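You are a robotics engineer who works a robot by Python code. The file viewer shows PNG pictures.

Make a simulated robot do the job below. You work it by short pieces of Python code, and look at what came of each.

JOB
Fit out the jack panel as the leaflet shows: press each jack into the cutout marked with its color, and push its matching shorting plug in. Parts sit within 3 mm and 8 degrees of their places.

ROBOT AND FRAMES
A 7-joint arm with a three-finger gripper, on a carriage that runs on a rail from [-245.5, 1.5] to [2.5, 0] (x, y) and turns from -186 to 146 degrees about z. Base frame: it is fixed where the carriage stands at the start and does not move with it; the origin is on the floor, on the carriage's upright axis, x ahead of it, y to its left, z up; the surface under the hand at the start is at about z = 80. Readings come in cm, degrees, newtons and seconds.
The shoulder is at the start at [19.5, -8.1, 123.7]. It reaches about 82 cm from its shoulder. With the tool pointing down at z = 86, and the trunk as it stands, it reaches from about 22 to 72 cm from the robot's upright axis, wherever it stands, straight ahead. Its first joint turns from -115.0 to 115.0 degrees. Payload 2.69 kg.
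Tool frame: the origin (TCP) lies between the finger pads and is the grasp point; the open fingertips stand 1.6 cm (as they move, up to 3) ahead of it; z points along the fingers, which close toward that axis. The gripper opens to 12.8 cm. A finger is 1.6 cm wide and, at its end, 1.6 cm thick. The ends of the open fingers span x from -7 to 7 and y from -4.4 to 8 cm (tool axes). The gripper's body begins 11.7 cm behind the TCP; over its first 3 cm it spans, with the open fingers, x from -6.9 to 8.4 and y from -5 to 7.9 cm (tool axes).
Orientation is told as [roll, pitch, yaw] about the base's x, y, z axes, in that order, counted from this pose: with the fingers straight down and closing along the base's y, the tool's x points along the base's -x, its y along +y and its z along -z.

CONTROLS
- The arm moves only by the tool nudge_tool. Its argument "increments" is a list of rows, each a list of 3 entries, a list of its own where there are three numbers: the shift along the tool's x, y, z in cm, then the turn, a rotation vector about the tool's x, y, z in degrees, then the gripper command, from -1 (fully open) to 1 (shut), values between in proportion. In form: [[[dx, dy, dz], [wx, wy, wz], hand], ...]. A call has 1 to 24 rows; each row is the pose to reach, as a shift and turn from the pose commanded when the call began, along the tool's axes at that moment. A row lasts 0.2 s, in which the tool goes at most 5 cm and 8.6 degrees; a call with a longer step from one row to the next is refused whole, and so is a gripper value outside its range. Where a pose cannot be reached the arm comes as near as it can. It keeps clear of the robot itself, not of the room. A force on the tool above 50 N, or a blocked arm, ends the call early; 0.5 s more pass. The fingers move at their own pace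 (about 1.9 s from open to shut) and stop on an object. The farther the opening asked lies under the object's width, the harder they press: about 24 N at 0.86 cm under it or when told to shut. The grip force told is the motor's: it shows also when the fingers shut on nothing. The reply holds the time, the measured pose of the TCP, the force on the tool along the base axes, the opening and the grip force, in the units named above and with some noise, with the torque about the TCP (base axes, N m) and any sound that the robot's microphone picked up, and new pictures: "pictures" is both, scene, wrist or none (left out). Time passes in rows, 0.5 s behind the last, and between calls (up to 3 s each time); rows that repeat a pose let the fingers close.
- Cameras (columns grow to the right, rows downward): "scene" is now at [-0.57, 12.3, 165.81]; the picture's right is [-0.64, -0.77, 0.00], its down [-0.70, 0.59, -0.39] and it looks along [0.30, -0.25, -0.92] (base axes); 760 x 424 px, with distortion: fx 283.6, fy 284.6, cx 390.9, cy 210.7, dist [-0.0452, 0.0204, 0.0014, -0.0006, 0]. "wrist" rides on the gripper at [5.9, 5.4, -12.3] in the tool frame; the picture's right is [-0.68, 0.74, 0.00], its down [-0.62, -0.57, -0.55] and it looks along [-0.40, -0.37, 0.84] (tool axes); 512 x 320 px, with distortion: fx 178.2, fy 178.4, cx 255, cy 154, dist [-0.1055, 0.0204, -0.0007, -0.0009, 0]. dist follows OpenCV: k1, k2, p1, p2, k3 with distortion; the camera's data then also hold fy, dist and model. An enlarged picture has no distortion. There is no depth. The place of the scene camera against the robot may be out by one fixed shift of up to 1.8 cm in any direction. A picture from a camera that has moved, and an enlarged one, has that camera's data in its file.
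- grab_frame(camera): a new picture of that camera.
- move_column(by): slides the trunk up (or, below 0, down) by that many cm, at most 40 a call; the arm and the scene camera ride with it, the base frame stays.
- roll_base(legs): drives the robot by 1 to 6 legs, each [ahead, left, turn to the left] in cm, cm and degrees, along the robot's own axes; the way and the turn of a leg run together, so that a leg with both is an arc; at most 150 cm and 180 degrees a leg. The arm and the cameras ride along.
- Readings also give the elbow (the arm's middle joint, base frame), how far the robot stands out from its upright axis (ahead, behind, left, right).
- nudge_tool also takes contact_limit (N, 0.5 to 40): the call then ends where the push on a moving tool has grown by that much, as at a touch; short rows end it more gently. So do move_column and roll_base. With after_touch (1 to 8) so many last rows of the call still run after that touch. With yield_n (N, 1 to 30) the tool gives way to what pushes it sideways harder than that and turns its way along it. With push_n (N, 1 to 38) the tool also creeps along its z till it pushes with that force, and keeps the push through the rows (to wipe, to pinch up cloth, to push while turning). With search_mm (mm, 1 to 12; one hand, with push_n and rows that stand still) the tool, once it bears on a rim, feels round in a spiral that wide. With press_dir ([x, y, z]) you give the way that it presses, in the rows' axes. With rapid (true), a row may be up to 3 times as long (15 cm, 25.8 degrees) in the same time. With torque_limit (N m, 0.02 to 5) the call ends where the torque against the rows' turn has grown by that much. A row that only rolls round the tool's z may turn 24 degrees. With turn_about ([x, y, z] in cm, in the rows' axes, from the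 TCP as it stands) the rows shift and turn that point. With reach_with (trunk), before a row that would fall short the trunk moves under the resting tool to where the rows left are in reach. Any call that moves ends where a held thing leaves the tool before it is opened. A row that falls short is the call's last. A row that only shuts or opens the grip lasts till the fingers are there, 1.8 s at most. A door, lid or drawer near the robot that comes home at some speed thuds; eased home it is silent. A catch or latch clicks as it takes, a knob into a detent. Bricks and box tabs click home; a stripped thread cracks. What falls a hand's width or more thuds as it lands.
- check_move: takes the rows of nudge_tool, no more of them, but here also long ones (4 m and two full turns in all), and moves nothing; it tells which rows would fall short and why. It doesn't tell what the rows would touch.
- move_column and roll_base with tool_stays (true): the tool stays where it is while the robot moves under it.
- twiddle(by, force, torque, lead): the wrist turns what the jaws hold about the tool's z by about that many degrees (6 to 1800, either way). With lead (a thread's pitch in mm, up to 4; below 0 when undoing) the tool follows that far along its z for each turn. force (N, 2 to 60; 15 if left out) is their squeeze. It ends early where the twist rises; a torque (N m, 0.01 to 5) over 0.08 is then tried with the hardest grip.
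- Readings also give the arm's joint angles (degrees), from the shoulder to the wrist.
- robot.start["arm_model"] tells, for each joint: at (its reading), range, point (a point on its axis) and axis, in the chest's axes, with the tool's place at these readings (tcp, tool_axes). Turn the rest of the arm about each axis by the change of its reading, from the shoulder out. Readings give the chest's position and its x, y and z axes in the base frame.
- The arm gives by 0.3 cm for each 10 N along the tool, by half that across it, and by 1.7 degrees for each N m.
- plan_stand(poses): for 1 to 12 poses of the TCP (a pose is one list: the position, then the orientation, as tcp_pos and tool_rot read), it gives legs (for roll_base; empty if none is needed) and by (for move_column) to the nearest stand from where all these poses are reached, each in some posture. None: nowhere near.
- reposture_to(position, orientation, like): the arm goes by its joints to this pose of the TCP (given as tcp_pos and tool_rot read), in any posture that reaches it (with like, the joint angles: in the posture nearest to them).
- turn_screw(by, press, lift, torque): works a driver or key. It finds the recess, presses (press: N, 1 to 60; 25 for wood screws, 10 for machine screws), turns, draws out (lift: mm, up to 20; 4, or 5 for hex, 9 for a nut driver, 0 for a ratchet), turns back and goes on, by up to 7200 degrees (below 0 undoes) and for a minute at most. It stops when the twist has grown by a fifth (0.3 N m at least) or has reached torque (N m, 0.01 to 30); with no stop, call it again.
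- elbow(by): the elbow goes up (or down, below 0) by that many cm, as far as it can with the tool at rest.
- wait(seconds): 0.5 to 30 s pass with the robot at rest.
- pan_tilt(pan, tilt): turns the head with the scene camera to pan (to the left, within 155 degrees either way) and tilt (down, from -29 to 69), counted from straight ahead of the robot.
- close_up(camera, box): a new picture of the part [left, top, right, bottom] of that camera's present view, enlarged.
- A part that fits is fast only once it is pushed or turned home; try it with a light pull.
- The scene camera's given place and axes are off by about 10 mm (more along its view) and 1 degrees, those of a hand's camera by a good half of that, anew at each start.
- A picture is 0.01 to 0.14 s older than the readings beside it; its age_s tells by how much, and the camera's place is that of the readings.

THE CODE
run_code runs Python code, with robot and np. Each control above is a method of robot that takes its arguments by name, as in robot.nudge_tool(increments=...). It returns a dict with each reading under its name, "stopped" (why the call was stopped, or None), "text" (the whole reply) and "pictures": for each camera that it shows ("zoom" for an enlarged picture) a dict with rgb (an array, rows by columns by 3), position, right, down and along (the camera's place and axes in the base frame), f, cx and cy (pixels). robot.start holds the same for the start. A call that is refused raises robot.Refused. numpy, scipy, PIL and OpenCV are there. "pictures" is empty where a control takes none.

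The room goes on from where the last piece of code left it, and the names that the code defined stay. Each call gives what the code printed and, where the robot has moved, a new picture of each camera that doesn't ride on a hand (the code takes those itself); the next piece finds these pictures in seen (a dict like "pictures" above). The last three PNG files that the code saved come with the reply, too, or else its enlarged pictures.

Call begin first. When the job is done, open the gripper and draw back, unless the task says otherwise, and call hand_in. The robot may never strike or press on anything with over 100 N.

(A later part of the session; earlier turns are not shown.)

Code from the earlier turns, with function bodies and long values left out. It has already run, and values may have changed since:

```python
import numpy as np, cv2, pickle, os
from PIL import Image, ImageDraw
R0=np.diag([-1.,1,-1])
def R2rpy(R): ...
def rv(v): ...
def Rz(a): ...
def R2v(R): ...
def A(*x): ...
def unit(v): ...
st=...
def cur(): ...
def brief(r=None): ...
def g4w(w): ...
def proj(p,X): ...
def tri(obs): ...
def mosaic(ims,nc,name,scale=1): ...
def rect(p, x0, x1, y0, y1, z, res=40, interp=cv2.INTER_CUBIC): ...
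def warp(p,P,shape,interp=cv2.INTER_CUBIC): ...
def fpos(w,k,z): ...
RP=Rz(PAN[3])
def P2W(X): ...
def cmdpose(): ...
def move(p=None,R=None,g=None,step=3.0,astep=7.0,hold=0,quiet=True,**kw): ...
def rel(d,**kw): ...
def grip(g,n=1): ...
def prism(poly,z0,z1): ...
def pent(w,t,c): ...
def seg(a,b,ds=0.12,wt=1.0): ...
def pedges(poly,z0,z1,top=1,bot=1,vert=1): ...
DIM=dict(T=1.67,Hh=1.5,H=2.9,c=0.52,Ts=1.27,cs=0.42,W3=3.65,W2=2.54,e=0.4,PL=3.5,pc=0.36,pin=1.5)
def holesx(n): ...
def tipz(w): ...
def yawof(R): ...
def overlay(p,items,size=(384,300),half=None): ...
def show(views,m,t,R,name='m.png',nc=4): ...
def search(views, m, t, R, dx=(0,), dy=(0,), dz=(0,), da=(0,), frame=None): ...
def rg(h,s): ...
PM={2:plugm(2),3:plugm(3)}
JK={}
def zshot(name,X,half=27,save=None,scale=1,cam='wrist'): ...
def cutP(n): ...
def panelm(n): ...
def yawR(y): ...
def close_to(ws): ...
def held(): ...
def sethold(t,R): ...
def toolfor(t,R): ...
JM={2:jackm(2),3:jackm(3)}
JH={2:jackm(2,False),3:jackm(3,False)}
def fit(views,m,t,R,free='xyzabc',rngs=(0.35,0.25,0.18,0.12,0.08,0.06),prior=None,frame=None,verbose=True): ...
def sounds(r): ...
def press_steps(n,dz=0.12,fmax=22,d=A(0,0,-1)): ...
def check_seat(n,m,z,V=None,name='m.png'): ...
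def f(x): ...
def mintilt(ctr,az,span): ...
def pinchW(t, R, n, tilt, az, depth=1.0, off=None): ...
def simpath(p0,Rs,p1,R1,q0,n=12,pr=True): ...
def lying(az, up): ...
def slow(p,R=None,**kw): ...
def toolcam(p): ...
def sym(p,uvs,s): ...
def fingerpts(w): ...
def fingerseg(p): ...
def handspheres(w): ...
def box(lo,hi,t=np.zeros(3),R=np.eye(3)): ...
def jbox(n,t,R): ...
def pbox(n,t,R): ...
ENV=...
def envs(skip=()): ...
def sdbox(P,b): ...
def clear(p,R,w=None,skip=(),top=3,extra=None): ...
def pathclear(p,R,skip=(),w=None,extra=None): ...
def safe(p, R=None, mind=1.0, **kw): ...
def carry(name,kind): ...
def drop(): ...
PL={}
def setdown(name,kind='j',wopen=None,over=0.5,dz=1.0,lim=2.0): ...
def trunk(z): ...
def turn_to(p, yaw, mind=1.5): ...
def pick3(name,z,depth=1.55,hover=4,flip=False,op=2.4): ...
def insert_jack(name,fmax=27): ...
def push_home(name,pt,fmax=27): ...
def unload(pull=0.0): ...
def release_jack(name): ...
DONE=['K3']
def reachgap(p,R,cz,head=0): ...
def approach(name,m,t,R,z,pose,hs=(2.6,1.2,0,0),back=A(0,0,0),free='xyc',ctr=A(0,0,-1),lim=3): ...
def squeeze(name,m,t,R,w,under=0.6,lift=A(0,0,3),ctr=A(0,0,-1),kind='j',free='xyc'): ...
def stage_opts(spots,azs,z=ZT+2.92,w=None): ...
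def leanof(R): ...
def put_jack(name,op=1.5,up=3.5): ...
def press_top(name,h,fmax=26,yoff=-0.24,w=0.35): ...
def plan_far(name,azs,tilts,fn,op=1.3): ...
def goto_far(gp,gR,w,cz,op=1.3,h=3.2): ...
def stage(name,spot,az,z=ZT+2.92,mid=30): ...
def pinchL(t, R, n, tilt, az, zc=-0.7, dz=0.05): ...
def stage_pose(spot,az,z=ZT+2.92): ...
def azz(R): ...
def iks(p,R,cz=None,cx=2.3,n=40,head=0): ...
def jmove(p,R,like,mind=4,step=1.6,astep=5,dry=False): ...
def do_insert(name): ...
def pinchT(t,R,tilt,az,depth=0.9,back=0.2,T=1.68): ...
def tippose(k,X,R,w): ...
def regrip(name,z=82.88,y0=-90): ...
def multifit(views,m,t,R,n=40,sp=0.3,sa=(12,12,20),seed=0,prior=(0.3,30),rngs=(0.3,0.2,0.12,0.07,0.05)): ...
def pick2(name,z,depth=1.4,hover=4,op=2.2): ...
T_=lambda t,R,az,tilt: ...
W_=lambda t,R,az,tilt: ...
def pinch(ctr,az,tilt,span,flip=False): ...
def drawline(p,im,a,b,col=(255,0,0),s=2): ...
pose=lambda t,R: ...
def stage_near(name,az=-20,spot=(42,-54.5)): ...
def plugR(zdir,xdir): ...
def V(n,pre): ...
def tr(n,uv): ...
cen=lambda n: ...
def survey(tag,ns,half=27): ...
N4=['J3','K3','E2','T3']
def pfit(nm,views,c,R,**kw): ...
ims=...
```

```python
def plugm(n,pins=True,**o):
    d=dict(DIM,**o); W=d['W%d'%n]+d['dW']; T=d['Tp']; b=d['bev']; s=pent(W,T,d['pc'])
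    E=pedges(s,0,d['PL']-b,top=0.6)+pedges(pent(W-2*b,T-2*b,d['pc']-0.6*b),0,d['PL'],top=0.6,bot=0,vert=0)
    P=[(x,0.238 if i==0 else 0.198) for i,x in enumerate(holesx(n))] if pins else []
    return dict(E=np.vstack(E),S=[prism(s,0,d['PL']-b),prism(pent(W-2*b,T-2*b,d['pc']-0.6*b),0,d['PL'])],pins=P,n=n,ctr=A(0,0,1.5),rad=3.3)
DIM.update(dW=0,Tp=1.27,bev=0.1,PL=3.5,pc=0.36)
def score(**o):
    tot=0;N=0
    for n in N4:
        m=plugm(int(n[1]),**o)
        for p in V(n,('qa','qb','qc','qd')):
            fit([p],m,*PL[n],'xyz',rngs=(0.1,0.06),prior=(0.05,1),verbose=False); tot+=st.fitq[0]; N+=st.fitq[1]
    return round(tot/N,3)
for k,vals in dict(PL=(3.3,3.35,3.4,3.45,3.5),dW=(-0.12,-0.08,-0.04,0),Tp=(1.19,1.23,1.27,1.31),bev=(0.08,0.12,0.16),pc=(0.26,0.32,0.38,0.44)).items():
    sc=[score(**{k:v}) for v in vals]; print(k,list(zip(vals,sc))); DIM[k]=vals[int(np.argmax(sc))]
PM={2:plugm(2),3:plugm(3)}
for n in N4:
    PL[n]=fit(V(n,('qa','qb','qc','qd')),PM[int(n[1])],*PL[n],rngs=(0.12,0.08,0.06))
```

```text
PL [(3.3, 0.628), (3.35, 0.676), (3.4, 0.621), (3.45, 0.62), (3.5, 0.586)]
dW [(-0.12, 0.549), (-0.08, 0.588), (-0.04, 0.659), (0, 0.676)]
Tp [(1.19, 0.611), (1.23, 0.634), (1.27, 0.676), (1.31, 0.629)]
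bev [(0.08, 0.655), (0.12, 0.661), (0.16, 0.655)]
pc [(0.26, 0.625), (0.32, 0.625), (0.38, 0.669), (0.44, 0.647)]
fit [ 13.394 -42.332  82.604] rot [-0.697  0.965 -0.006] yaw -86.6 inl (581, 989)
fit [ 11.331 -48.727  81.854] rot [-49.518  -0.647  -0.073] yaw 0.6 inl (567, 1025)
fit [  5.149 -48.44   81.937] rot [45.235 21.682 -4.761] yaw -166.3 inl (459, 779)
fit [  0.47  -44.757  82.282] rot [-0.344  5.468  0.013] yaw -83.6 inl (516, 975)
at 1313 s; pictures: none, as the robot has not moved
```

```python
def pbox(n,t,R): W=DIM['W%d'%n]/2; return box((-W,-0.635,0),(W,0.635,3.35),t,R)
ENV['rack']=box((0.5,-54,79),(23.3,-32.7,80.7)); ENV['rails']=box((1.2,-53,79),(22.4,-35,82.55))
def graspP3(t,R,depth=2.2):
    r=(1.27+1.6)/1.5; w=2*(r-0.8)
    return t+R@A(0.0,-(r-0.8-0.635),DIM['PL']+tipz(w)+0.8-depth),R@R0,w
def approachP(name,t,R,pose,hs,free='xyc',lim=2.5,frame=None,prior=None):
    m=PM[int(name[1])]; st.lock=True; ims=[]
    for h in hs:
        gp,gR,w=pose(t,R); r=move(gp-gR[:,2]*h,gR,step=0.4,astep=2,contact_limit=lim,hold=1)
        if r['stopped']: print('TOUCH'); brief()
        p=zshot('h',t+R@A(0,0,1.3),27); t2,R2=fit([p],m,t,R,free,rngs=(0.25,0.15,0.1,0.07,0.05),frame=frame,prior=prior); ims.append(overlay(p,[(m,t2,R2)],size=(300,260),half=3.4))
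        if st.fitq[0]>0.45*st.fitq[1] and st.fitq[0]>50: t,R=t2,R2
        else: print('fit not used')
        if r['stopped']: break
    mosaic(ims,len(ims),'m.png'); PL[name]=(t,R); return t,R
name='J3'; t,R=PL[name]; R=Rz(yawof(R)); t=A(t[0],t[1],82.55)
pose=lambda t,R: graspP3(t,R,2.0)
gp,gR,w=pose(t,R)
for op in (1.2,1.6,2): print(op,clear(gp,gR,w+op,top=4))
drop(); st.lock=False; safe(cmdpose()[0]+A(3,2,3)); grip(g4w(w+1.4)); turn_to(gp+A(0,0,7),yawof(R))
t,R=approachP(name,t,R,pose,(5,3.2))
```

```text
1.2 [(0.38, 'pJ3', 'Btip'), (0.8, 'pK3', 'Ctip'), (1.31, 'rails', 'Atip'), (3.16, 'rack', 'Atip')]
1.6 [(0.53, 'pJ3', 'Btip'), (0.66, 'pK3', 'Ctip'), (1.3, 'rails', 'Atip'), (3.15, 'rack', 'Atip')]
2 [(0.52, 'pK3', 'Ctip'), (0.7, 'pJ3', 'Btip'), (1.29, 'rails', 'Atip'), (3.14, 'rack', 'Atip')]
fit [ 13.338 -42.389  82.55 ] rot [0. 0. 0.] yaw -85.0 inl (123, 197)
fit [ 13.371 -42.391  82.55 ] rot [ 0.  0. -0.] yaw -84.9 inl (129, 191)
at 1324 s; pictures: scene, m.png
```

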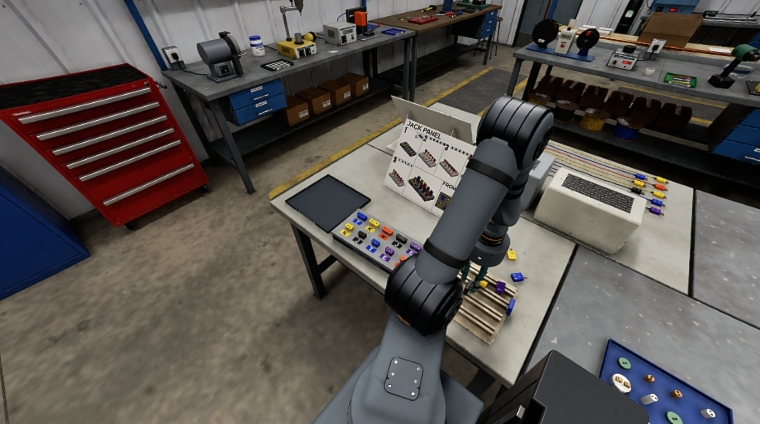

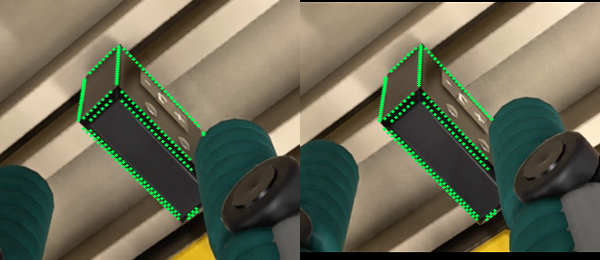

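```python
R=Rz(-86.3)
t,R=approachP(name,t,R,pose,(1.5,0,0),free='xy')
def squeezeP(name,t,R,w,lift,under=1.0,free='xy',frame=None,prior=None):
    m=PM[int(name[1])]
    grip(g4w(w+0.5)); r=grip(g4w(w-under),2); print('grip',r['grip_width'],'expected',round(w,2),r['grip_force'],r.get('mean force'))
    sethold(t,R); r=rel(lift,step=0.25,astep=2,contact_limit=6)
    if r['stopped']: print('RESISTS'); brief()
    t,R=held(); p=zshot('h',t+R@A(0,0,1.3),27)
    t1,R1=fit([p],m,t,R,free,rngs=(0.3,0.2,0.12,0.08,0.05),frame=R if frame is None else frame,prior=prior); q1=st.fitq
    t2,R2=fit([p],m,t1,R1,'xyzabc',rngs=(0.2,0.12,0.08,0.05),prior=(0.05,3),frame=R); print('free fit: turn',R2v(R.T@R2),'shift',R.T@(t2-t))
    sethold(t1,R1); print('hold',st.hold[0]); mosaic([overlay(p,[(m,t1,R1)],size=(380,330),half=3.0),overlay(p,[(m,t2,R2)],size=(380,330),half=3.0)],2,'g.png')
    carry(name,'p'); st.lock=False; return (t1,R1),(t2,R2)
if not st.r['stopped']:
    move(*pose(t,R)[:2],step=0.3); f1,f2=squeezeP(name,t,R,w,A(0,0,3))
```

```text
fit [ 13.307 -42.381  82.55 ] rot [0. 0. 0.] yaw -86.3 inl (103, 195)
fit [ 13.317 -42.426  82.55 ] rot [0. 0. 0.] yaw -86.3 inl (104, 190)
fit [ 13.302 -42.404  82.55 ] rot [0. 0. 0.] yaw -86.3 inl (148, 194)
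grip 2.2 expected 2.23 20.8 [0.34, 0.14, -0.26]
RESISTS
t 1330.8 p [12.86, -42.41, 86.85] rot [0.1, 0.3, -86.5] F [-0.4, -0.4, 1.2] T [-0.01, 0.02, -0.01] w 2.2 gf 20.1 q [66.3, 27.1, 40.9, 131.1, -1.9, 9.5, -9.7] STOP: stopped in row 2: the force on the tool changed by as much as was asked; the commanded pose now lies on the row's line, as far along as the tool got
   >> joints allow a turn about the tool's z of: [190.0, -180.0]
   >> stopped in row 2: the force on the tool changed by as much as was asked; the commanded pose now lies on the row's line, as far along as the tool got
fit [ 13.239 -42.352  82.555] rot [0. 0. 0.] yaw -86.3 inl (83, 156)
fit [ 13.261 -42.365  82.555] rot [-0.055 -0.599  0.001] yaw -85.8 inl (96, 150)
free fit: turn [ 0.594 -0.097  0.538] shift [-0.042 -0.039  0.001]
hold [0.055 0.419 4.295]
at 1331 s; pictures: scene, m.png, g.png
```

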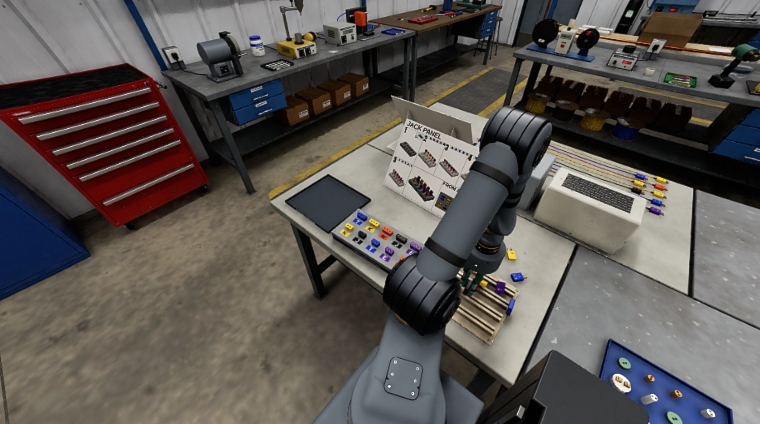

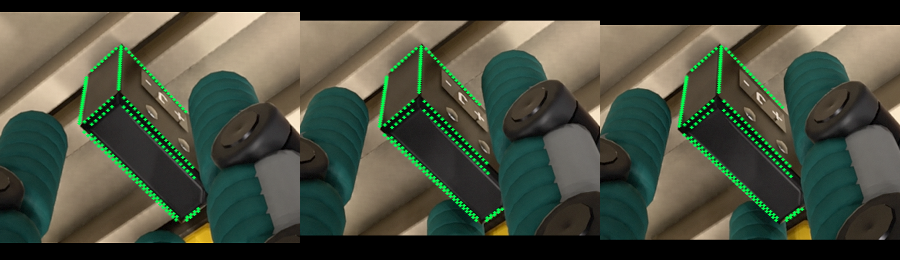

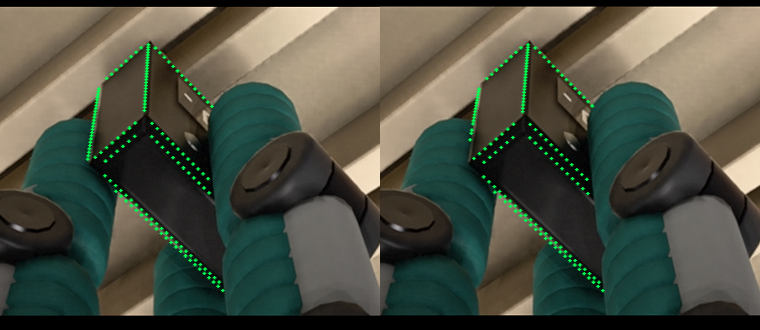

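```python
st.lock=True
press_steps(8,dz=0.12,fmax=13,d=A(0,0,1))
p=zshot('h',cur()[0]-A(0,0,3),40,save='z1.png')
```

```text
cmd z 86.97 meas [12.86, -42.41, 86.85] F [ 0.31 -0.05 -3.19] T [0.03, -0.01, -0.03] [] 
cmd z 87.09 meas [12.85, -42.42, 86.86] F [ 1.43  1.69 -6.3 ] T [-0.02, -0.09, 0.01] [] 
cmd z 87.21 meas [12.84, -42.42, 86.87] F [  1.88   1.9  -11.26] T [-0.02, -0.03, -0.01] [] 
cmd z 87.33 meas [12.84, -42.42, 86.89] F [  1.59   1.9  -14.64] T [-0.04, 0.02, -0.02] []
at 1334 s; pictures: scene, z1.png
```

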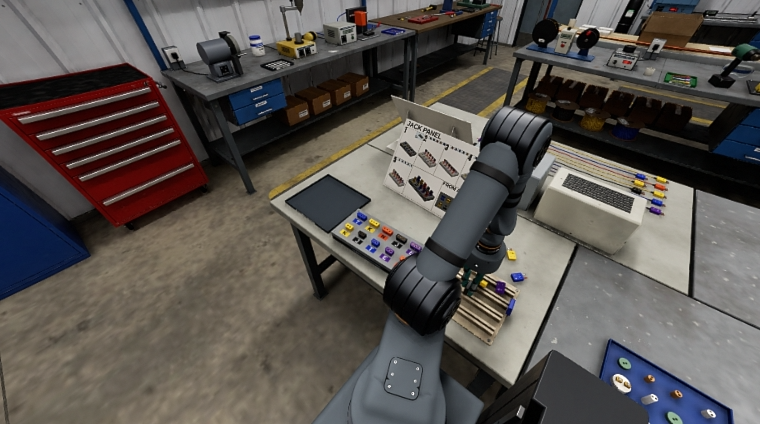

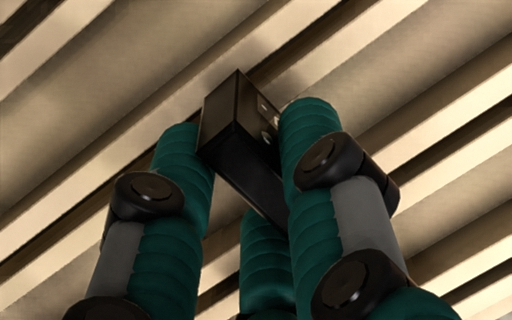

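```python
unload(); grip(g4w(w+1.4)); rel([0,0,4],step=0.5); st.lock=False; drop(); grip(-1)
safe(A(20,-42,92),yawR(-135)); move(hold=1); pa=zshot('ja',A(13.3,-42.3,82),27)
safe(A(27,-42.3,90.5),yawR(-135)); move(hold=1); pb=zshot('jb',A(13.3,-42.3,82),27)
def crop(p,X,half,size=700):
    u=proj(p,X)[0]; h=half*p['f']/((X-p['position'])@p['along']); s=size/2/h
    return cv2.warpAffine((255*(p['rgb']/255.)**0.7).astype('u1'),np.array([[s,0,size/2-s*u[0]],[0,s,size/2-s*u[1]]]),(size,size),flags=cv2.INTER_CUBIC)
# view rectified onto the plug's mid-plane: y to the right, z up
ys=np.arange(-45.5,-39,1/100); zs=np.arange(85,79.5,-1/100); Y,Z=np.meshgrid(ys,zs)
ims=[(255*(warp(p,np.c_[np.full(Y.size,13.35),Y.ravel(),Z.ravel()],Y.shape)/255.)**0.7).astype('u1') for p in (pb,st.shots['qd_J3'])]
mosaic(ims,2,'m.png')
```

```text
at 1345 s; pictures: scene, m.png
```

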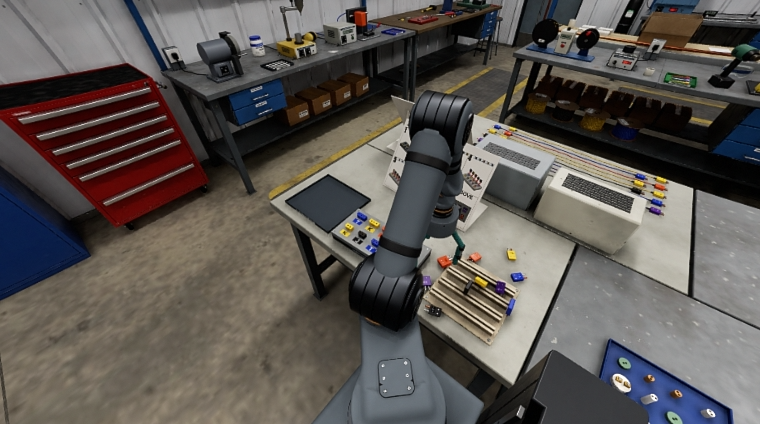

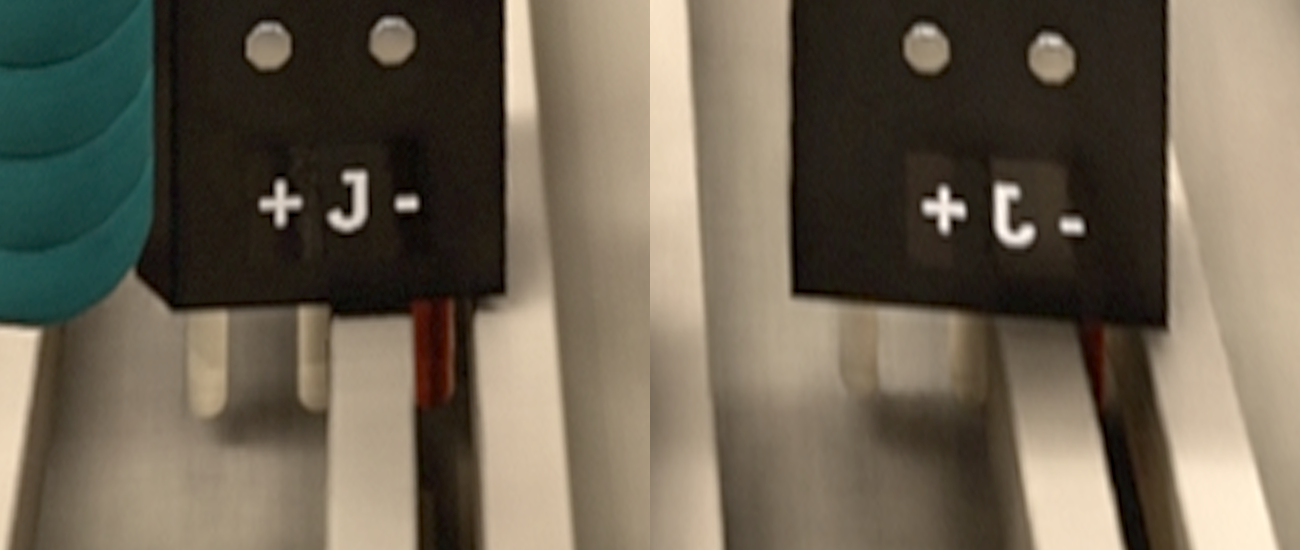

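```python
t,R=PL['J3']; pose=lambda t,R: graspP3(t,R,2.5); gp,gR,w=pose(t,R); grip(g4w(w+1.3)); print(clear(gp,gR,w+1.3,top=3))
safe(cmdpose()[0]+A(0,0,3)); turn_to(gp+A(0,0,6),yawof(R)); 
t,R=approachP('J3',t,R,pose,(3.5,1.5,0,0),free='xy'); os.remove('m.png')
move(*pose(t,R)[:2],step=0.3); grip(g4w(w+0.5)); r=grip(1.0,2); print(r['grip_width'],r['grip_force']); sethold(t,R); carry('J3','p')
st.lock=True; z0=st.r['tcp_pos'][2]
F=unload(10); print(F,st.r['tcp_pos'])
def rock(a,axis,piv):
    p0,Rs=cmdpose(); M=rv(axis*a); return move(piv+M@(p0-piv),M@Rs,step=0.3,astep=1.5,hold=2)
ax=R[:,0]
for a in (4,-8,8,-4):
    r=rock(a,ax,held()[0]-A(0,0,0.6)); print(a,'dz %.2f'%(r['tcp_pos'][2]-z0),r['tool_rot'],r.get('mean force'),r['ft_torque'],r['grip_width'])
    if r['stopped']: break
p=zshot('h',cur()[0]-A(0,0,2.5),30,save='z1.png')
```

```text
[(0.39, 'pJ3', 'Btip'), (0.4, 'pK3', 'Ctip'), (0.81, 'rails', 'Atip')]
fit [ 13.334 -42.257  82.55 ] rot [0. 0. 0.] yaw -86.3 inl (153, 191)
fit [ 13.365 -42.241  82.55 ] rot [0. 0. 0.] yaw -86.3 inl (139, 185)
fit [ 13.405 -42.266  82.55 ] rot [0. 0. 0.] yaw -86.3 inl (145, 187)
fit [ 13.376 -42.22   82.55 ] rot [0. 0. 0.] yaw -86.3 inl (137, 192)
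2.19 23.6
[  0.94  -0.94 -11.21] [12.9, -42.36, 86.37]
4 dz 0.04 [3.6, -0.1, -86.2] [0.58, 1.73, -13.61] [-0.05, 0.06, -0.03] 2.19
-8 dz 0.13 [-4.2, 0.3, -86.2] [0.79, 0.64, -8.49] [0.18, -0.1, -0.08] 2.19
8 dz 0.11 [3.4, -0.3, -86.4] [-0.24, -1.38, -9.23] [0.01, 0.12, -0.03] 2.19
-4 dz 0.20 [0.1, 0.1, -86.5] [0.07, -0.95, -5.66] [0.06, 0.05, 0.0] 2.19
at 1365 s; pictures: scene, z1.png
```

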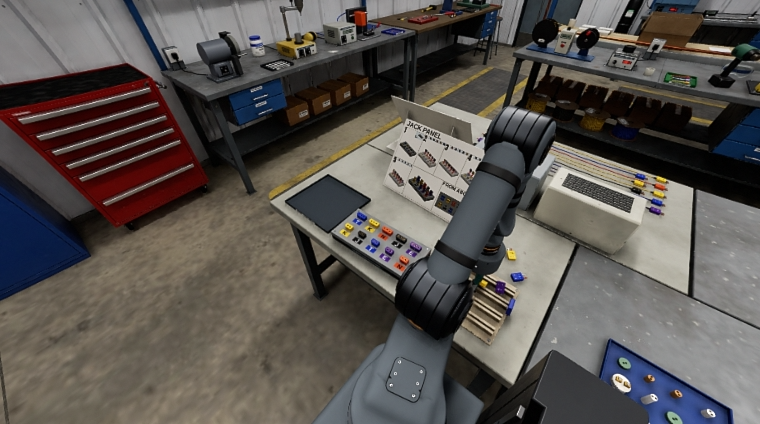

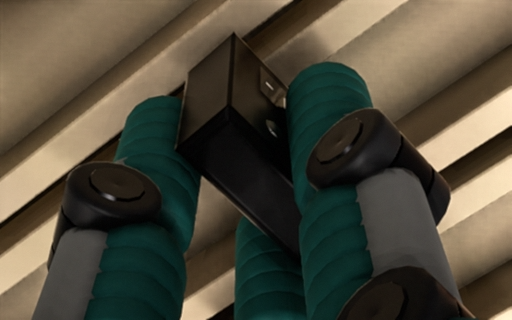

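```python
def inhand(name,free='xz',show_=False):
    tp,tR=cmdpose(); t,R=held(); m=PM[int(name[1])]; p=zshot('h',t+R@A(0,0,1.3),27); t1,R1=fit([p],m,t,R,free,rngs=(0.3,0.2,0.12,0.08,0.05),frame=R,verbose=False)
    if show_: show([p],m,t1,R1,'g.png')
    return R.T@(t1-t),R2v(R.T@R1),st.fitq
free_=False
for k in range(7):
    for a in (5,-10,5):
        F=np.array(st.r.get('mean force',st.r['ft_force'])); up=float(np.clip((12+F[2])*0.03,0,0.3))
        p0,Rs=cmdpose(); M=rv(ax*a); piv=held()[0]-A(0,0,0.9); r=move(piv+M@(p0-piv)+A(0,0,up),M@Rs,step=0.3,astep=1.5,hold=2)
        if r['stopped']: break
    dz=r['tcp_pos'][2]-z0; print(k,'dz %.2f'%dz,r.get('mean force'),r['ft_torque'],r['grip_width'],inhand('J3'))
    if r['stopped'] or dz>1.7: break
print(inhand('J3',show_=True))
```

```text
0 dz 0.32 [1.91, -0.69, -11.96] [0.02, -0.04, -0.03] 2.19 (array([-0.086,  0.   ,  0.066]), array([0., 0., 0.]), (78, 157))
1 dz 0.56 [0.43, -0.89, -9.37] [0.03, 0.05, -0.02] 2.19 (array([-0.102, -0.   ,  0.057]), array([0., 0., 0.]), (82, 160))
2 dz 0.54 [-0.45, -1.6, -9.14] [0.0, 0.16, -0.04] 2.19 (array([-0.11 ,  0.   ,  0.006]), array([0., 0., 0.]), (84, 159))
3 dz 0.68 [2.18, -1.14, -9.21] [0.0, -0.01, -0.05] 2.19 (array([-0.117,  0.   , -0.045]), array([0., 0., 0.]), (78, 159))
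4 dz 0.89 [0.09, -0.99, -9.32] [-0.04, -0.07, -0.02] 2.19 (array([-0.132,  0.   , -0.047]), array([0., 0., 0.]), (79, 160))
5 dz 0.98 [1.22, -1.28, -8.67] [0.07, 0.07, -0.04] 2.19 (array([-0.145,  0.   , -0.082]), array([0., 0., 0.]), (77, 161))
6 dz 1.09 [1.46, 0.15, -9.53] [0.02, -0.17, -0.04] 2.19 (array([-0.153,  0.   , -0.144]), array([0., 0., 0.]), (82, 161))
(array([-0.152, -0.   , -0.145]), array([0., 0., 0.]), (78, 161))
at 1398 s; pictures: scene, g.png
```

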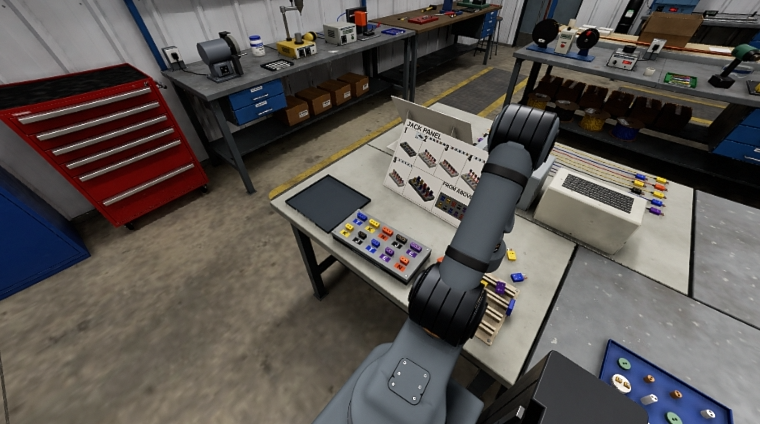

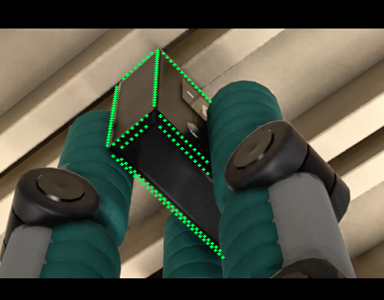

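```python
for k in range(9):
    for a in (5,-10,5):
        F=np.array(st.r.get('mean force',st.r['ft_force'])); up=float(np.clip((12+F[2])*0.03,0,0.3))
        p0,Rs=cmdpose(); M=rv(ax*a); piv=held()[0]-A(0,0,0.6); r=move(piv+M@(p0-piv)+A(0,0,up),M@Rs,step=0.3,astep=1.5,hold=2)
        if r['stopped']: break
    dz=r['tcp_pos'][2]-z0; print(k,'dz %.2f'%dz,r.get('mean force'),r['ft_torque'],r['grip_width'],inhand('J3')[0],r['joint angles'][:2])
    if r['stopped'] or (dz>1.9 and abs(r['mean force'][2])<2): break
print(inhand('J3',show_=True))
```

```text
0 dz 1.23 [1.39, -0.53, -12.95] [-0.04, 0.1, -0.02] 2.19 [-0.168 -0.    -0.181] [82.2, 2.1]
1 dz 1.30 [0.42, -1.22, -9.72] [-0.14, -0.1, -0.02] 2.19 [-0.177 -0.    -0.197] [82.5, 1.7]
2 dz 1.38 [0.53, -1.27, -9.53] [-0.13, 0.01, -0.05] 2.19 [-0.186  0.    -0.232] [82.6, 1.5]
3 dz 1.56 [1.41, -0.1, -9.07] [-0.08, -0.11, -0.07] 2.19 [-0.192 -0.    -0.261] [82.7, 1.5]
4 dz 1.70 [0.0, -0.47, -9.4] [-0.1, 0.0, 0.03] 2.19 [-0.196  0.    -0.295] [81.9, 2.3]
t 1423.4 p [13.21, -42.49, 87.99] rot [-4.8, -0.2, -86.2] F [2.9, -1.2, -10.7] T [-0.1, -0.21, -0.04] w 2.19 gf 23.7 q [74.8, 8.4, 37.8, 134.1, -32.9, 10.8, 30.4] STOP: None
   >> mean force: [3.32, 0.29, -10.57]
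   >> joints allow a turn about the tool's z of: [180.0, -200.0]
   err [-0.066 -0.263 -0.378] 0.3
5 dz 2.12 [-0.15, 0.2, -0.55] [0.01, 0.01, 0.03] 2.19 [-0.122  0.    -0.534] [82.6, 1.5]
(array([-0.121,  0.   , -0.537]), array([0., 0., 0.]), (97, 159))
at 1425 s; pictures: scene, g.png
```

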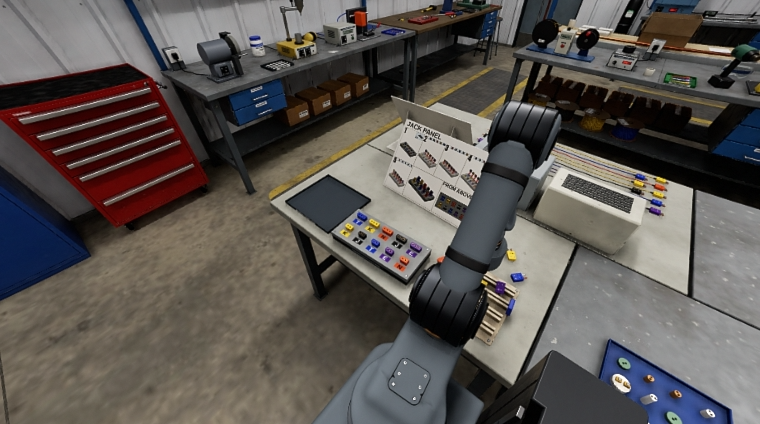

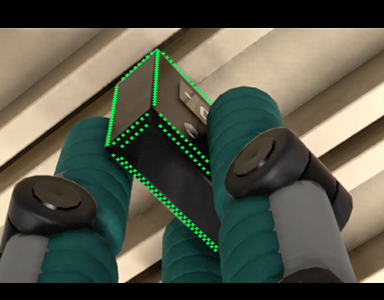

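```python
t,R=held(); d=inhand('J3')[0]; sethold(t+R@d,R); carry('J3','p'); st.lock=False; st.cmd=None
rel([0,0,3],step=0.5); safe(A(16,-40,95),yawR(-45)); move(hold=1)
ra=zshot('ra',A(16,-37,82.5),70)
safe(A(20,-42,95),yawR(0)); move(hold=1); rb=zshot('rb',A(16,-38,82.5),70)
ims=[rect(p,8,25,-48,-32,82.55,res=45) for p in (ra,rb)]; mosaic(ims,2,'m.png')
```

```text
at 1432 s; pictures: scene, m.png
```

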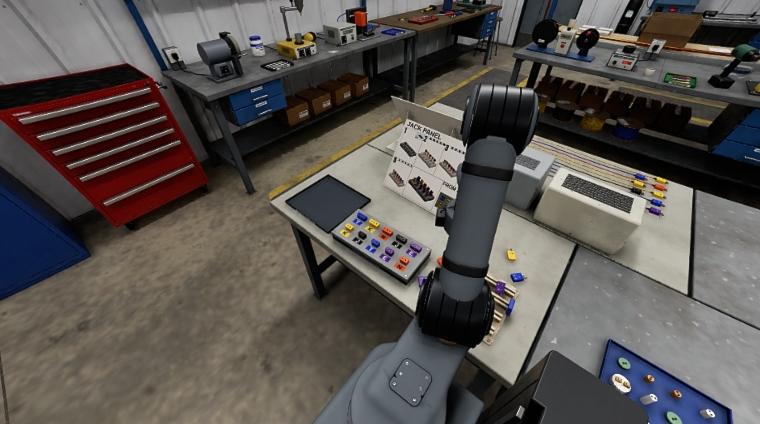

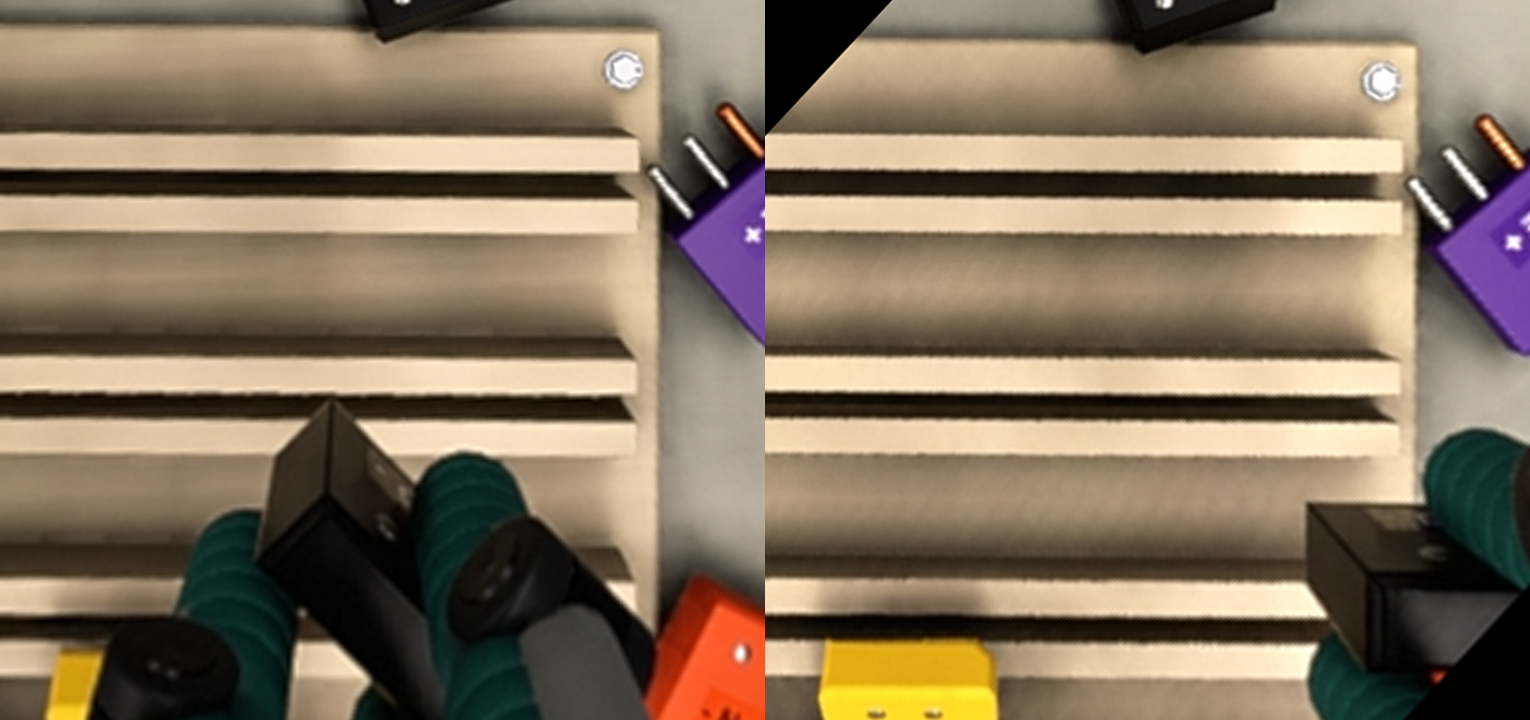

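```python
RK=dict(pitch=5.0,rw=0.8,sw=0.56,L=21.0)
def rackm(xr=None,**o):
    d=dict(RK,**o); E=[];S=[]; L=d['L']/2
    for i in range(4):
        for sg in (1,-1):
            a,b=sorted((-i*d['pitch']+sg*d['sw']/2,-i*d['pitch']+sg*(d['sw']/2+d['rw'])))
            x0,x1=(-L,L) if xr is None else (max(-L,xr[0]),min(L,xr[1]))
            E+=[seg((x0,a,0),(x1,a,0),ds=0.4),seg((x0,b,0),(x1,b,0),ds=0.4)]
            for x in (-L,L):
                if x0<=x<=x1: E.append(seg((x,a,0),(x,b,0)))
    return dict(E=np.vstack(E),S=[],pins=[],ctr=A(0,-2,0),rad=8)
vs_=[ra,rb,st.shots['qa_J3'],st.shots['qb_J3'],st.shots['qc_J3'],st.shots['qd_T3'],st.shots['qa_T3'],st.shots['pd_E3'],st.shots['pe_E3'],st.shots['pd_J2']]
rt,rR=A(11.7,-36.12,82.4),Rz(-0.5)
for k,vals in dict(pitch=(4.9,4.95,5.0,5.05),rw=(0.76,0.8,0.84),sw=(0.52,0.56,0.6),L=(20.6,21,21.4)).items():
    out=[]
    for v in vals:
        t_,R_=fit(vs_,rackm(**{k:v}),rt,rR,'xyzc',rngs=(0.25,0.15,0.1),verbose=False); out.append((st.fitq[0]/st.fitq[1],v,t_,R_))
    print(k,[(round(o[0],3),o[1],o[2].round(2)) for o in out]); b=max(out,key=lambda o:o[0]); RK[k]=b[1]; rt,rR=b[2],b[3]
print(RK,rt,yawof(rR))
```

```text
pitch [(0.336, 4.9, array([ 11.75, -36.16,  82.43])), (0.502, 4.95, array([ 11.74, -36.14,  82.27])), (0.624, 5.0, array([ 11.74, -36.09,  82.21])), (0.399, 5.05, array([ 11.74, -36.04,  82.17]))]
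rw [(0.482, 0.76, array([ 11.74, -36.09,  82.23])), (0.622, 0.8, array([ 11.74, -36.09,  82.21])), (0.57, 0.84, array([ 11.74, -36.09,  82.22]))]
sw [(0.494, 0.52, array([ 11.74, -36.09,  82.23])), (0.623, 0.56, array([ 11.74, -36.09,  82.21])), (0.669, 0.6, array([ 11.74, -36.09,  82.21]))]
L [(0.657, 20.6, array([ 11.94, -36.09,  82.21])), (0.669, 21, array([ 11.74, -36.09,  82.21])), (0.658, 21.4, array([ 11.91, -36.09,  82.21]))]
{'pitch': 5.0, 'rw': 0.8, 'sw': 0.6, 'L': 21} [ 11.739 -36.088  82.213] -0.4614799884181381
at 1432 s; pictures: none, as the robot has not moved
```

```python
RT,RR=rt.copy(),rR.copy(); ENV['rails']=box((1.2,-52.3,79),(22.3,-34.9,82.2))
def slotpos(x,i=0): return RT+RR@A(x-RT[0],-5.0*i,0)
def look_rack(name,x,free='xz',i=0,png='m.png',prior=None):
    m=PM[int(name[1])]; t,R=held(); p=zshot('j',t+R@A(0,0,1.0),27)
    t,R=fit([p],m,t,R,free,rngs=(0.15,0.1,0.07,0.05),frame=R,prior=prior); sethold(t,R)
    q=zshot('jp',slotpos(x,i),55); q['occ']=[(m,t,R)]; rm=rackm((x-RT[0]-7,x-RT[0]+7))
    t_,R_=fit([q],rm,RT,RR,'xyzc',rngs=(0.22,0.15,0.1,0.07),prior=((0.1,0.2,0.04),0.3))
    c=t_+R_@A(x-RT[0],-5.0*i,0); print('plug vs slot',R_.T@(t-c),'rack shift',t_-RT)
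    mosaic([overlay(p,[(m,t,R)],size=(400,300)),overlay(q,[(m,t,R),(rm,t_,R_)],size=(400,300),half=5.5)],2,png)
    return c,R_
def into_slot(name,x,flip=False,free='xz',i=0,prior=None):
    F=Rz(180) if flip else np.eye(3); st.lock=True
    for k in range(2):
        c,R_=look_rack(name,x,free,i,prior=prior); move(*toolfor(c+A(0,0,1.5+0.35),R_@F),step=0.4,astep=2,hold=1)
    for dy in (0,0.12,-0.12,0.24,-0.24,0.36,-0.36):
        if dy: move(*toolfor(c+R_@A(0,dy,1.5+0.3),R_@F),step=0.3,hold=1)
        r=move(*toolfor(c+R_@A(0,dy,0.6),R_@F),step=0.1,contact_limit=2.0); h=held()[0][2]-c[2]; print('dy',dy,'height %.2f'%h,r['ft_force'])
        if h<1.0: break
        rel([0,0,0.5],step=0.3)
    else: raise RuntimeError('slot not found')
    r=move(*toolfor(c+R_@A(0,dy,-0.5),R_@F),step=0.1,contact_limit=3.5); h=held()[0][2]-c[2]; print('seated at %.2f'%h,r['ft_force'])
    PL[name]=(c.copy(),R_@F); return h
gp,gR=toolfor(slotpos(14)+A(0,0,2.2),RR); safe(gp+A(0,0,3),gR); safe(gp,gR,mind=0.3); move(hold=1)
h=into_slot('J3',14)
```

```text
fit [ 14.008 -36.146  84.464] rot [-0.03  0.   -0.  ] yaw -0.4 inl (107, 158)
fit [ 11.736 -36.164  82.272] rot [0. 0. 0.] yaw -0.4 inl (174, 214)
plug vs slot [0.011 0.034 2.192] rack shift [-0.002 -0.076  0.059]
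fit [ 14.003 -36.18   84.115] rot [ 0.  0. -0.] yaw -0.4 inl (108, 158)
fit [ 11.736 -36.142  82.261] rot [0. 0. 0.] yaw -0.4 inl (187, 211)
plug vs slot [ 0.006 -0.023  1.853] rack shift [-0.003 -0.054  0.049]
dy 0 height 0.60 [-0.6, -0.1, -0.6]
seated at 0.20 [-1.0, 0.7, 0.2]
at 1443 s; pictures: scene, m.png
```

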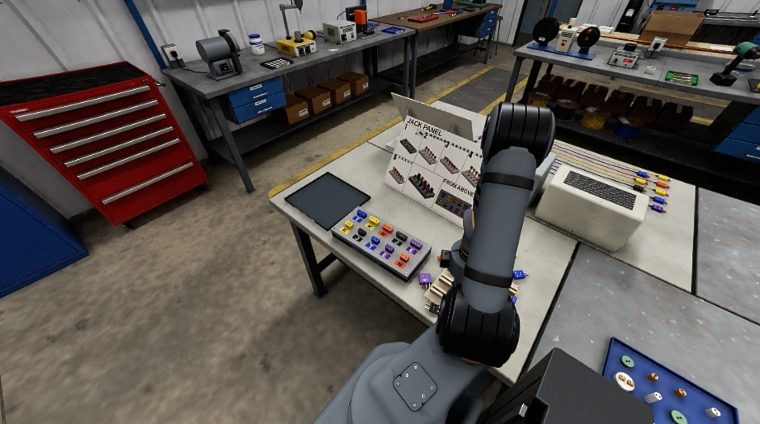

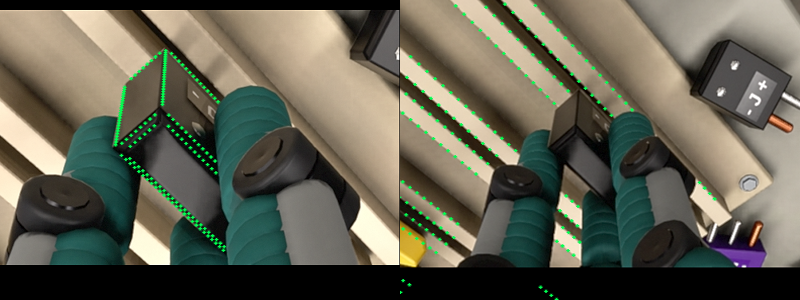

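```python
ZR=82.23
def regripP(name,depth=2.2,op=1.6,hs=(0,0)):
    t,R=PL[name]; t=A(t[0],t[1],ZR); n=int(name[1])
    pose=(lambda t,R: graspP3(t,R,depth)) if n==3 else (lambda t,R: pinch(t+A(0,0,DIM['PL']-depth+0.8),yawof(R),0,1.27))
    t,R=approachP(name,t,R,pose,hs,free='xy'); os.remove('m.png')
    if st.r['stopped']: raise RuntimeError('touch')
    gp,gR,w=pose(t,R); move(gp,gR,step=0.3); return squeezeP(name,t,R,w,A(0,0,2.6),under=1.1)
w=st.r['grip_width']; grip(g4w(w+0.4),2); grip(g4w(w+1.6)); drop()
f1,f2=regripP('J3',hs=(0.6,0,0))
def others(): return [(JM[int(k[1])],*JK[k]) for k in DONE]+[(PM[int(k[1])],*PL[k]) for k in PDONE]
PDONE=[]
def look_plug(name,png='ins.png',free='xy'):
    m=PM[int(name[1])]; t,R=held(); c=P2W(cutP(name)); p=zshot('j',t+R@A(0,0,0.5),27)
    t,R=fit([p],m,t,R,free,rngs=(0.12,0.08,0.05),frame=R,verbose=False); q1=st.fitq; sethold(t,R)
    q=zshot('jp',c+A(0,1,0),62); q['occ']=[(m,t,R)]+others(); pm=panelm(name)
    pt,pR=fit([q],pm,c,RP,'xyzabc',rngs=(0.3,0.2,0.12,0.08,0.06),prior=(0.1,0.3),verbose=False); q2=st.fitq
    p['occ']=[(m,t,R)]; jm=JH[int(name[1])]; jt,jR=fit([p],jm,pt+pR@A(0,0,1.5),pR,'xy',rngs=(0.12,0.08,0.05),frame=pR,verbose=False)
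    im=overlay(p,[(jm,jt,jR)],size=(480,360),half=3.2); p['occ']=[]
    mosaic([im,overlay(p,[(m,t,R)],size=(480,360),half=3.2)],2,png)
    print('plug in panel frame',pR.T@(t-pt),R2v(pR.T@R),'jack',pR.T@(jt-pt),q1,q2,st.fitq,'hold',st.hold[0]); return pt,pR
def over_jack(name):
    c=P2W(cutP(name)); st.lock=False; gp,gR=toolfor(c+A(0,0,3.0+0.9),RP)
    safe(A(*cmdpose()[0][:2],max(cmdpose()[0][2],96.5)),mind=0.3); turn_to(A(gp[0],gp[1],96.5),R2rpy(gR)[2]); safe(gp,gR,mind=0.3); move(hold=1); st.lock=True
    for i in range(3):
        pt,pR=look_plug(name); e=(pR.T@(held()[0]-pt))
        if i and np.hypot(*e[:2])<0.03: break
        move(*toolfor(pt+pR@A(0,0,3.0+0.3),pR),step=0.4,hold=1)
    return pt,pR
pt,pR=over_jack('J3'); brief()
```

```text
fit [ 14.037 -36.147  82.23 ] rot [0. 0. 0.] yaw -0.4 inl (149, 193)
fit [ 14.029 -36.252  82.23 ] rot [0. 0. 0.] yaw -0.4 inl (150, 205)
fit [ 14.052 -36.197  82.23 ] rot [0. 0. 0.] yaw -0.4 inl (149, 195)
grip 2.04 expected 2.23 19.0 [0.48, 1.18, 0.09]
fit [ 14.456 -36.228  84.83 ] rot [-0. -0. -0.] yaw -0.4 inl (27, 106)
fit [ 14.438 -36.213  84.833] rot [ 0.56   0.971 -0.005] yaw -0.4 inl (30, 104)
free fit: turn [0.554 0.975 0.014] shift [ 0.385 -0.013  0.003]
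hold [-0.404  0.45   4.095]
plug in panel frame [0.072 0.155 3.889] [ 0.2   -0.323 -0.074] jack [0.001 0.063 1.5  ] (34, 106) (339, 402) (28, 94) hold [-0.371  0.478  4.095]
plug in panel frame [-0.041 -0.049  3.322] [ 0.014  0.032 -0.02 ] jack [ 0.054 -0.009  1.5  ] (27, 107) (330, 396) (36, 84) hold [-0.371  0.477  4.095]
plug in panel frame [ 0.037 -0.032  3.303] [-0.008  0.018 -0.029] jack [ 0.002 -0.007  1.5  ] (31, 107) (343, 392) (40, 85) hold [-0.376  0.473  4.095]
t 1465.5 p [40.16, -44.62, 91.41] rot [-0.1, 0.1, 2.5] F [-0.7, -0.3, -0.3] T [-0.02, 0.02, -0.01] w 1.71 gf 11.4 q [72.5, -25.2, 43.5, 95.6, -12.7, 47.5, -61.9] STOP: None
   >> joints allow a turn about the tool's z of: [250.0, -110.0]
at 1466 s; pictures: scene, g.png, ins.png
```

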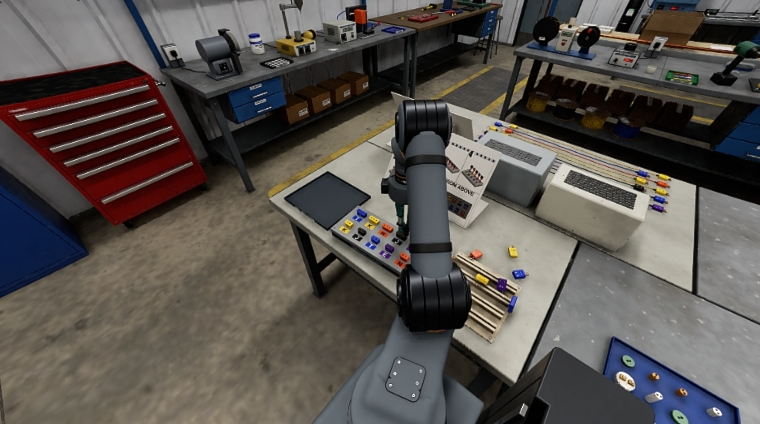

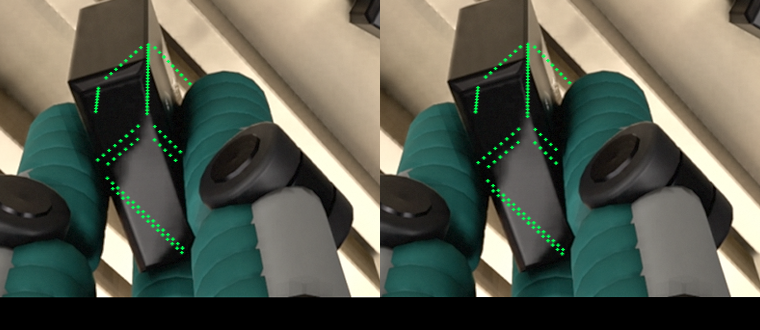

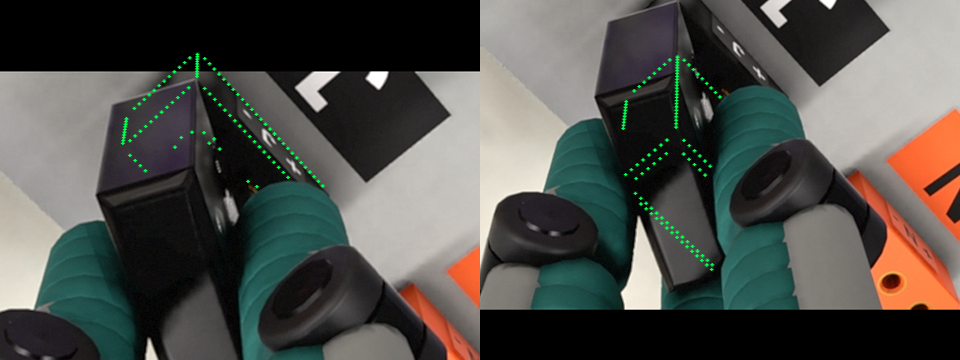

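```python
rel([0,0,4],step=0.5); t,R=held(); p=zshot('j',t+R@A(0,0,1.5),32); m=PM[3]
t1,R1=search([p],m,t,Rz(-30)@R,rg(1.4,0.07),rg(1.4,0.07),da=rg(8,2)); t1,R1=fit([p],m,t1,R1,'xyc',rngs=(0.15,0.1,0.06))
t2,R2=fit([p],m,t1,R1,'xyzabc',rngs=(0.2,0.12,0.08,0.05),prior=(0.1,3)); tp,tR=cmdpose()
print([(R1.T@(tp+tR@fpos(1.75,k,2)-t1))[:2].round(2) for k in range(3)])
mosaic([overlay(p,[(m,t1,R1)]),overlay(p,[(m,t2,R2)])],2,'m.png')
```

```text
fit [ 39.426 -44.297  91.248] rot [0.016 0.095 0.   ] yaw -25.6 inl (111, 175)
fit [ 39.43  -44.268  91.258] rot [ 0.398  0.056 -0.001] yaw -25.1 inl (113, 175)
[array([0.08, 1.57]), array([-0.02, -1.33]), array([2.54, 0.04])]
at 1467 s; pictures: scene, m.png
```

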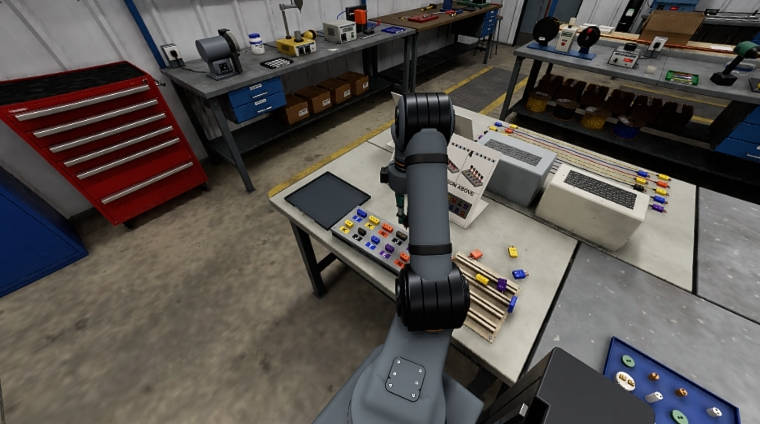

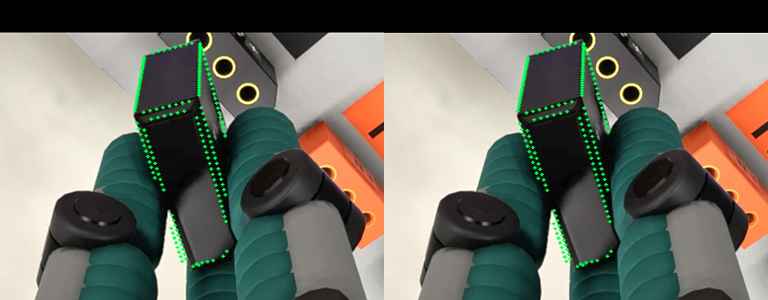

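```python
t2,R2=multifit([p],m,t1,R1,n=25,sp=0.1,sa=(3,3,5),prior=(0.15,10))
print(R2v(R2@Rz(-yawof(R2))),yawof(R2),[(R2.T@(tp+tR@fpos(1.75,k,2)-t2)).round(2) for k in range(3)])
Image.fromarray(np.hstack([overlay(p,[(m,t2,R2)],size=(600,600),half=3),crop(p,t2+R2@m['ctr'],3,600)])).save('m.png')
```

```text
0.68 (119, 174) [ 39.369 -44.172  91.477] [2.128 2.011 1.565]
0.65 (113, 174) [ 39.437 -44.26   91.245] [ 0.569 -0.06   0.664]
0.65 (113, 175) [ 39.449 -44.276  91.171] [1.032 0.392 0.639]
[ 2.113  2.135 -0.026] -23.967523067525324 [array([0.14, 1.51, 1.85]), array([-0.04, -1.38,  1.9 ]), array([ 2.55, -0.08,  2.  ])]
at 1467 s; pictures: m.png
```

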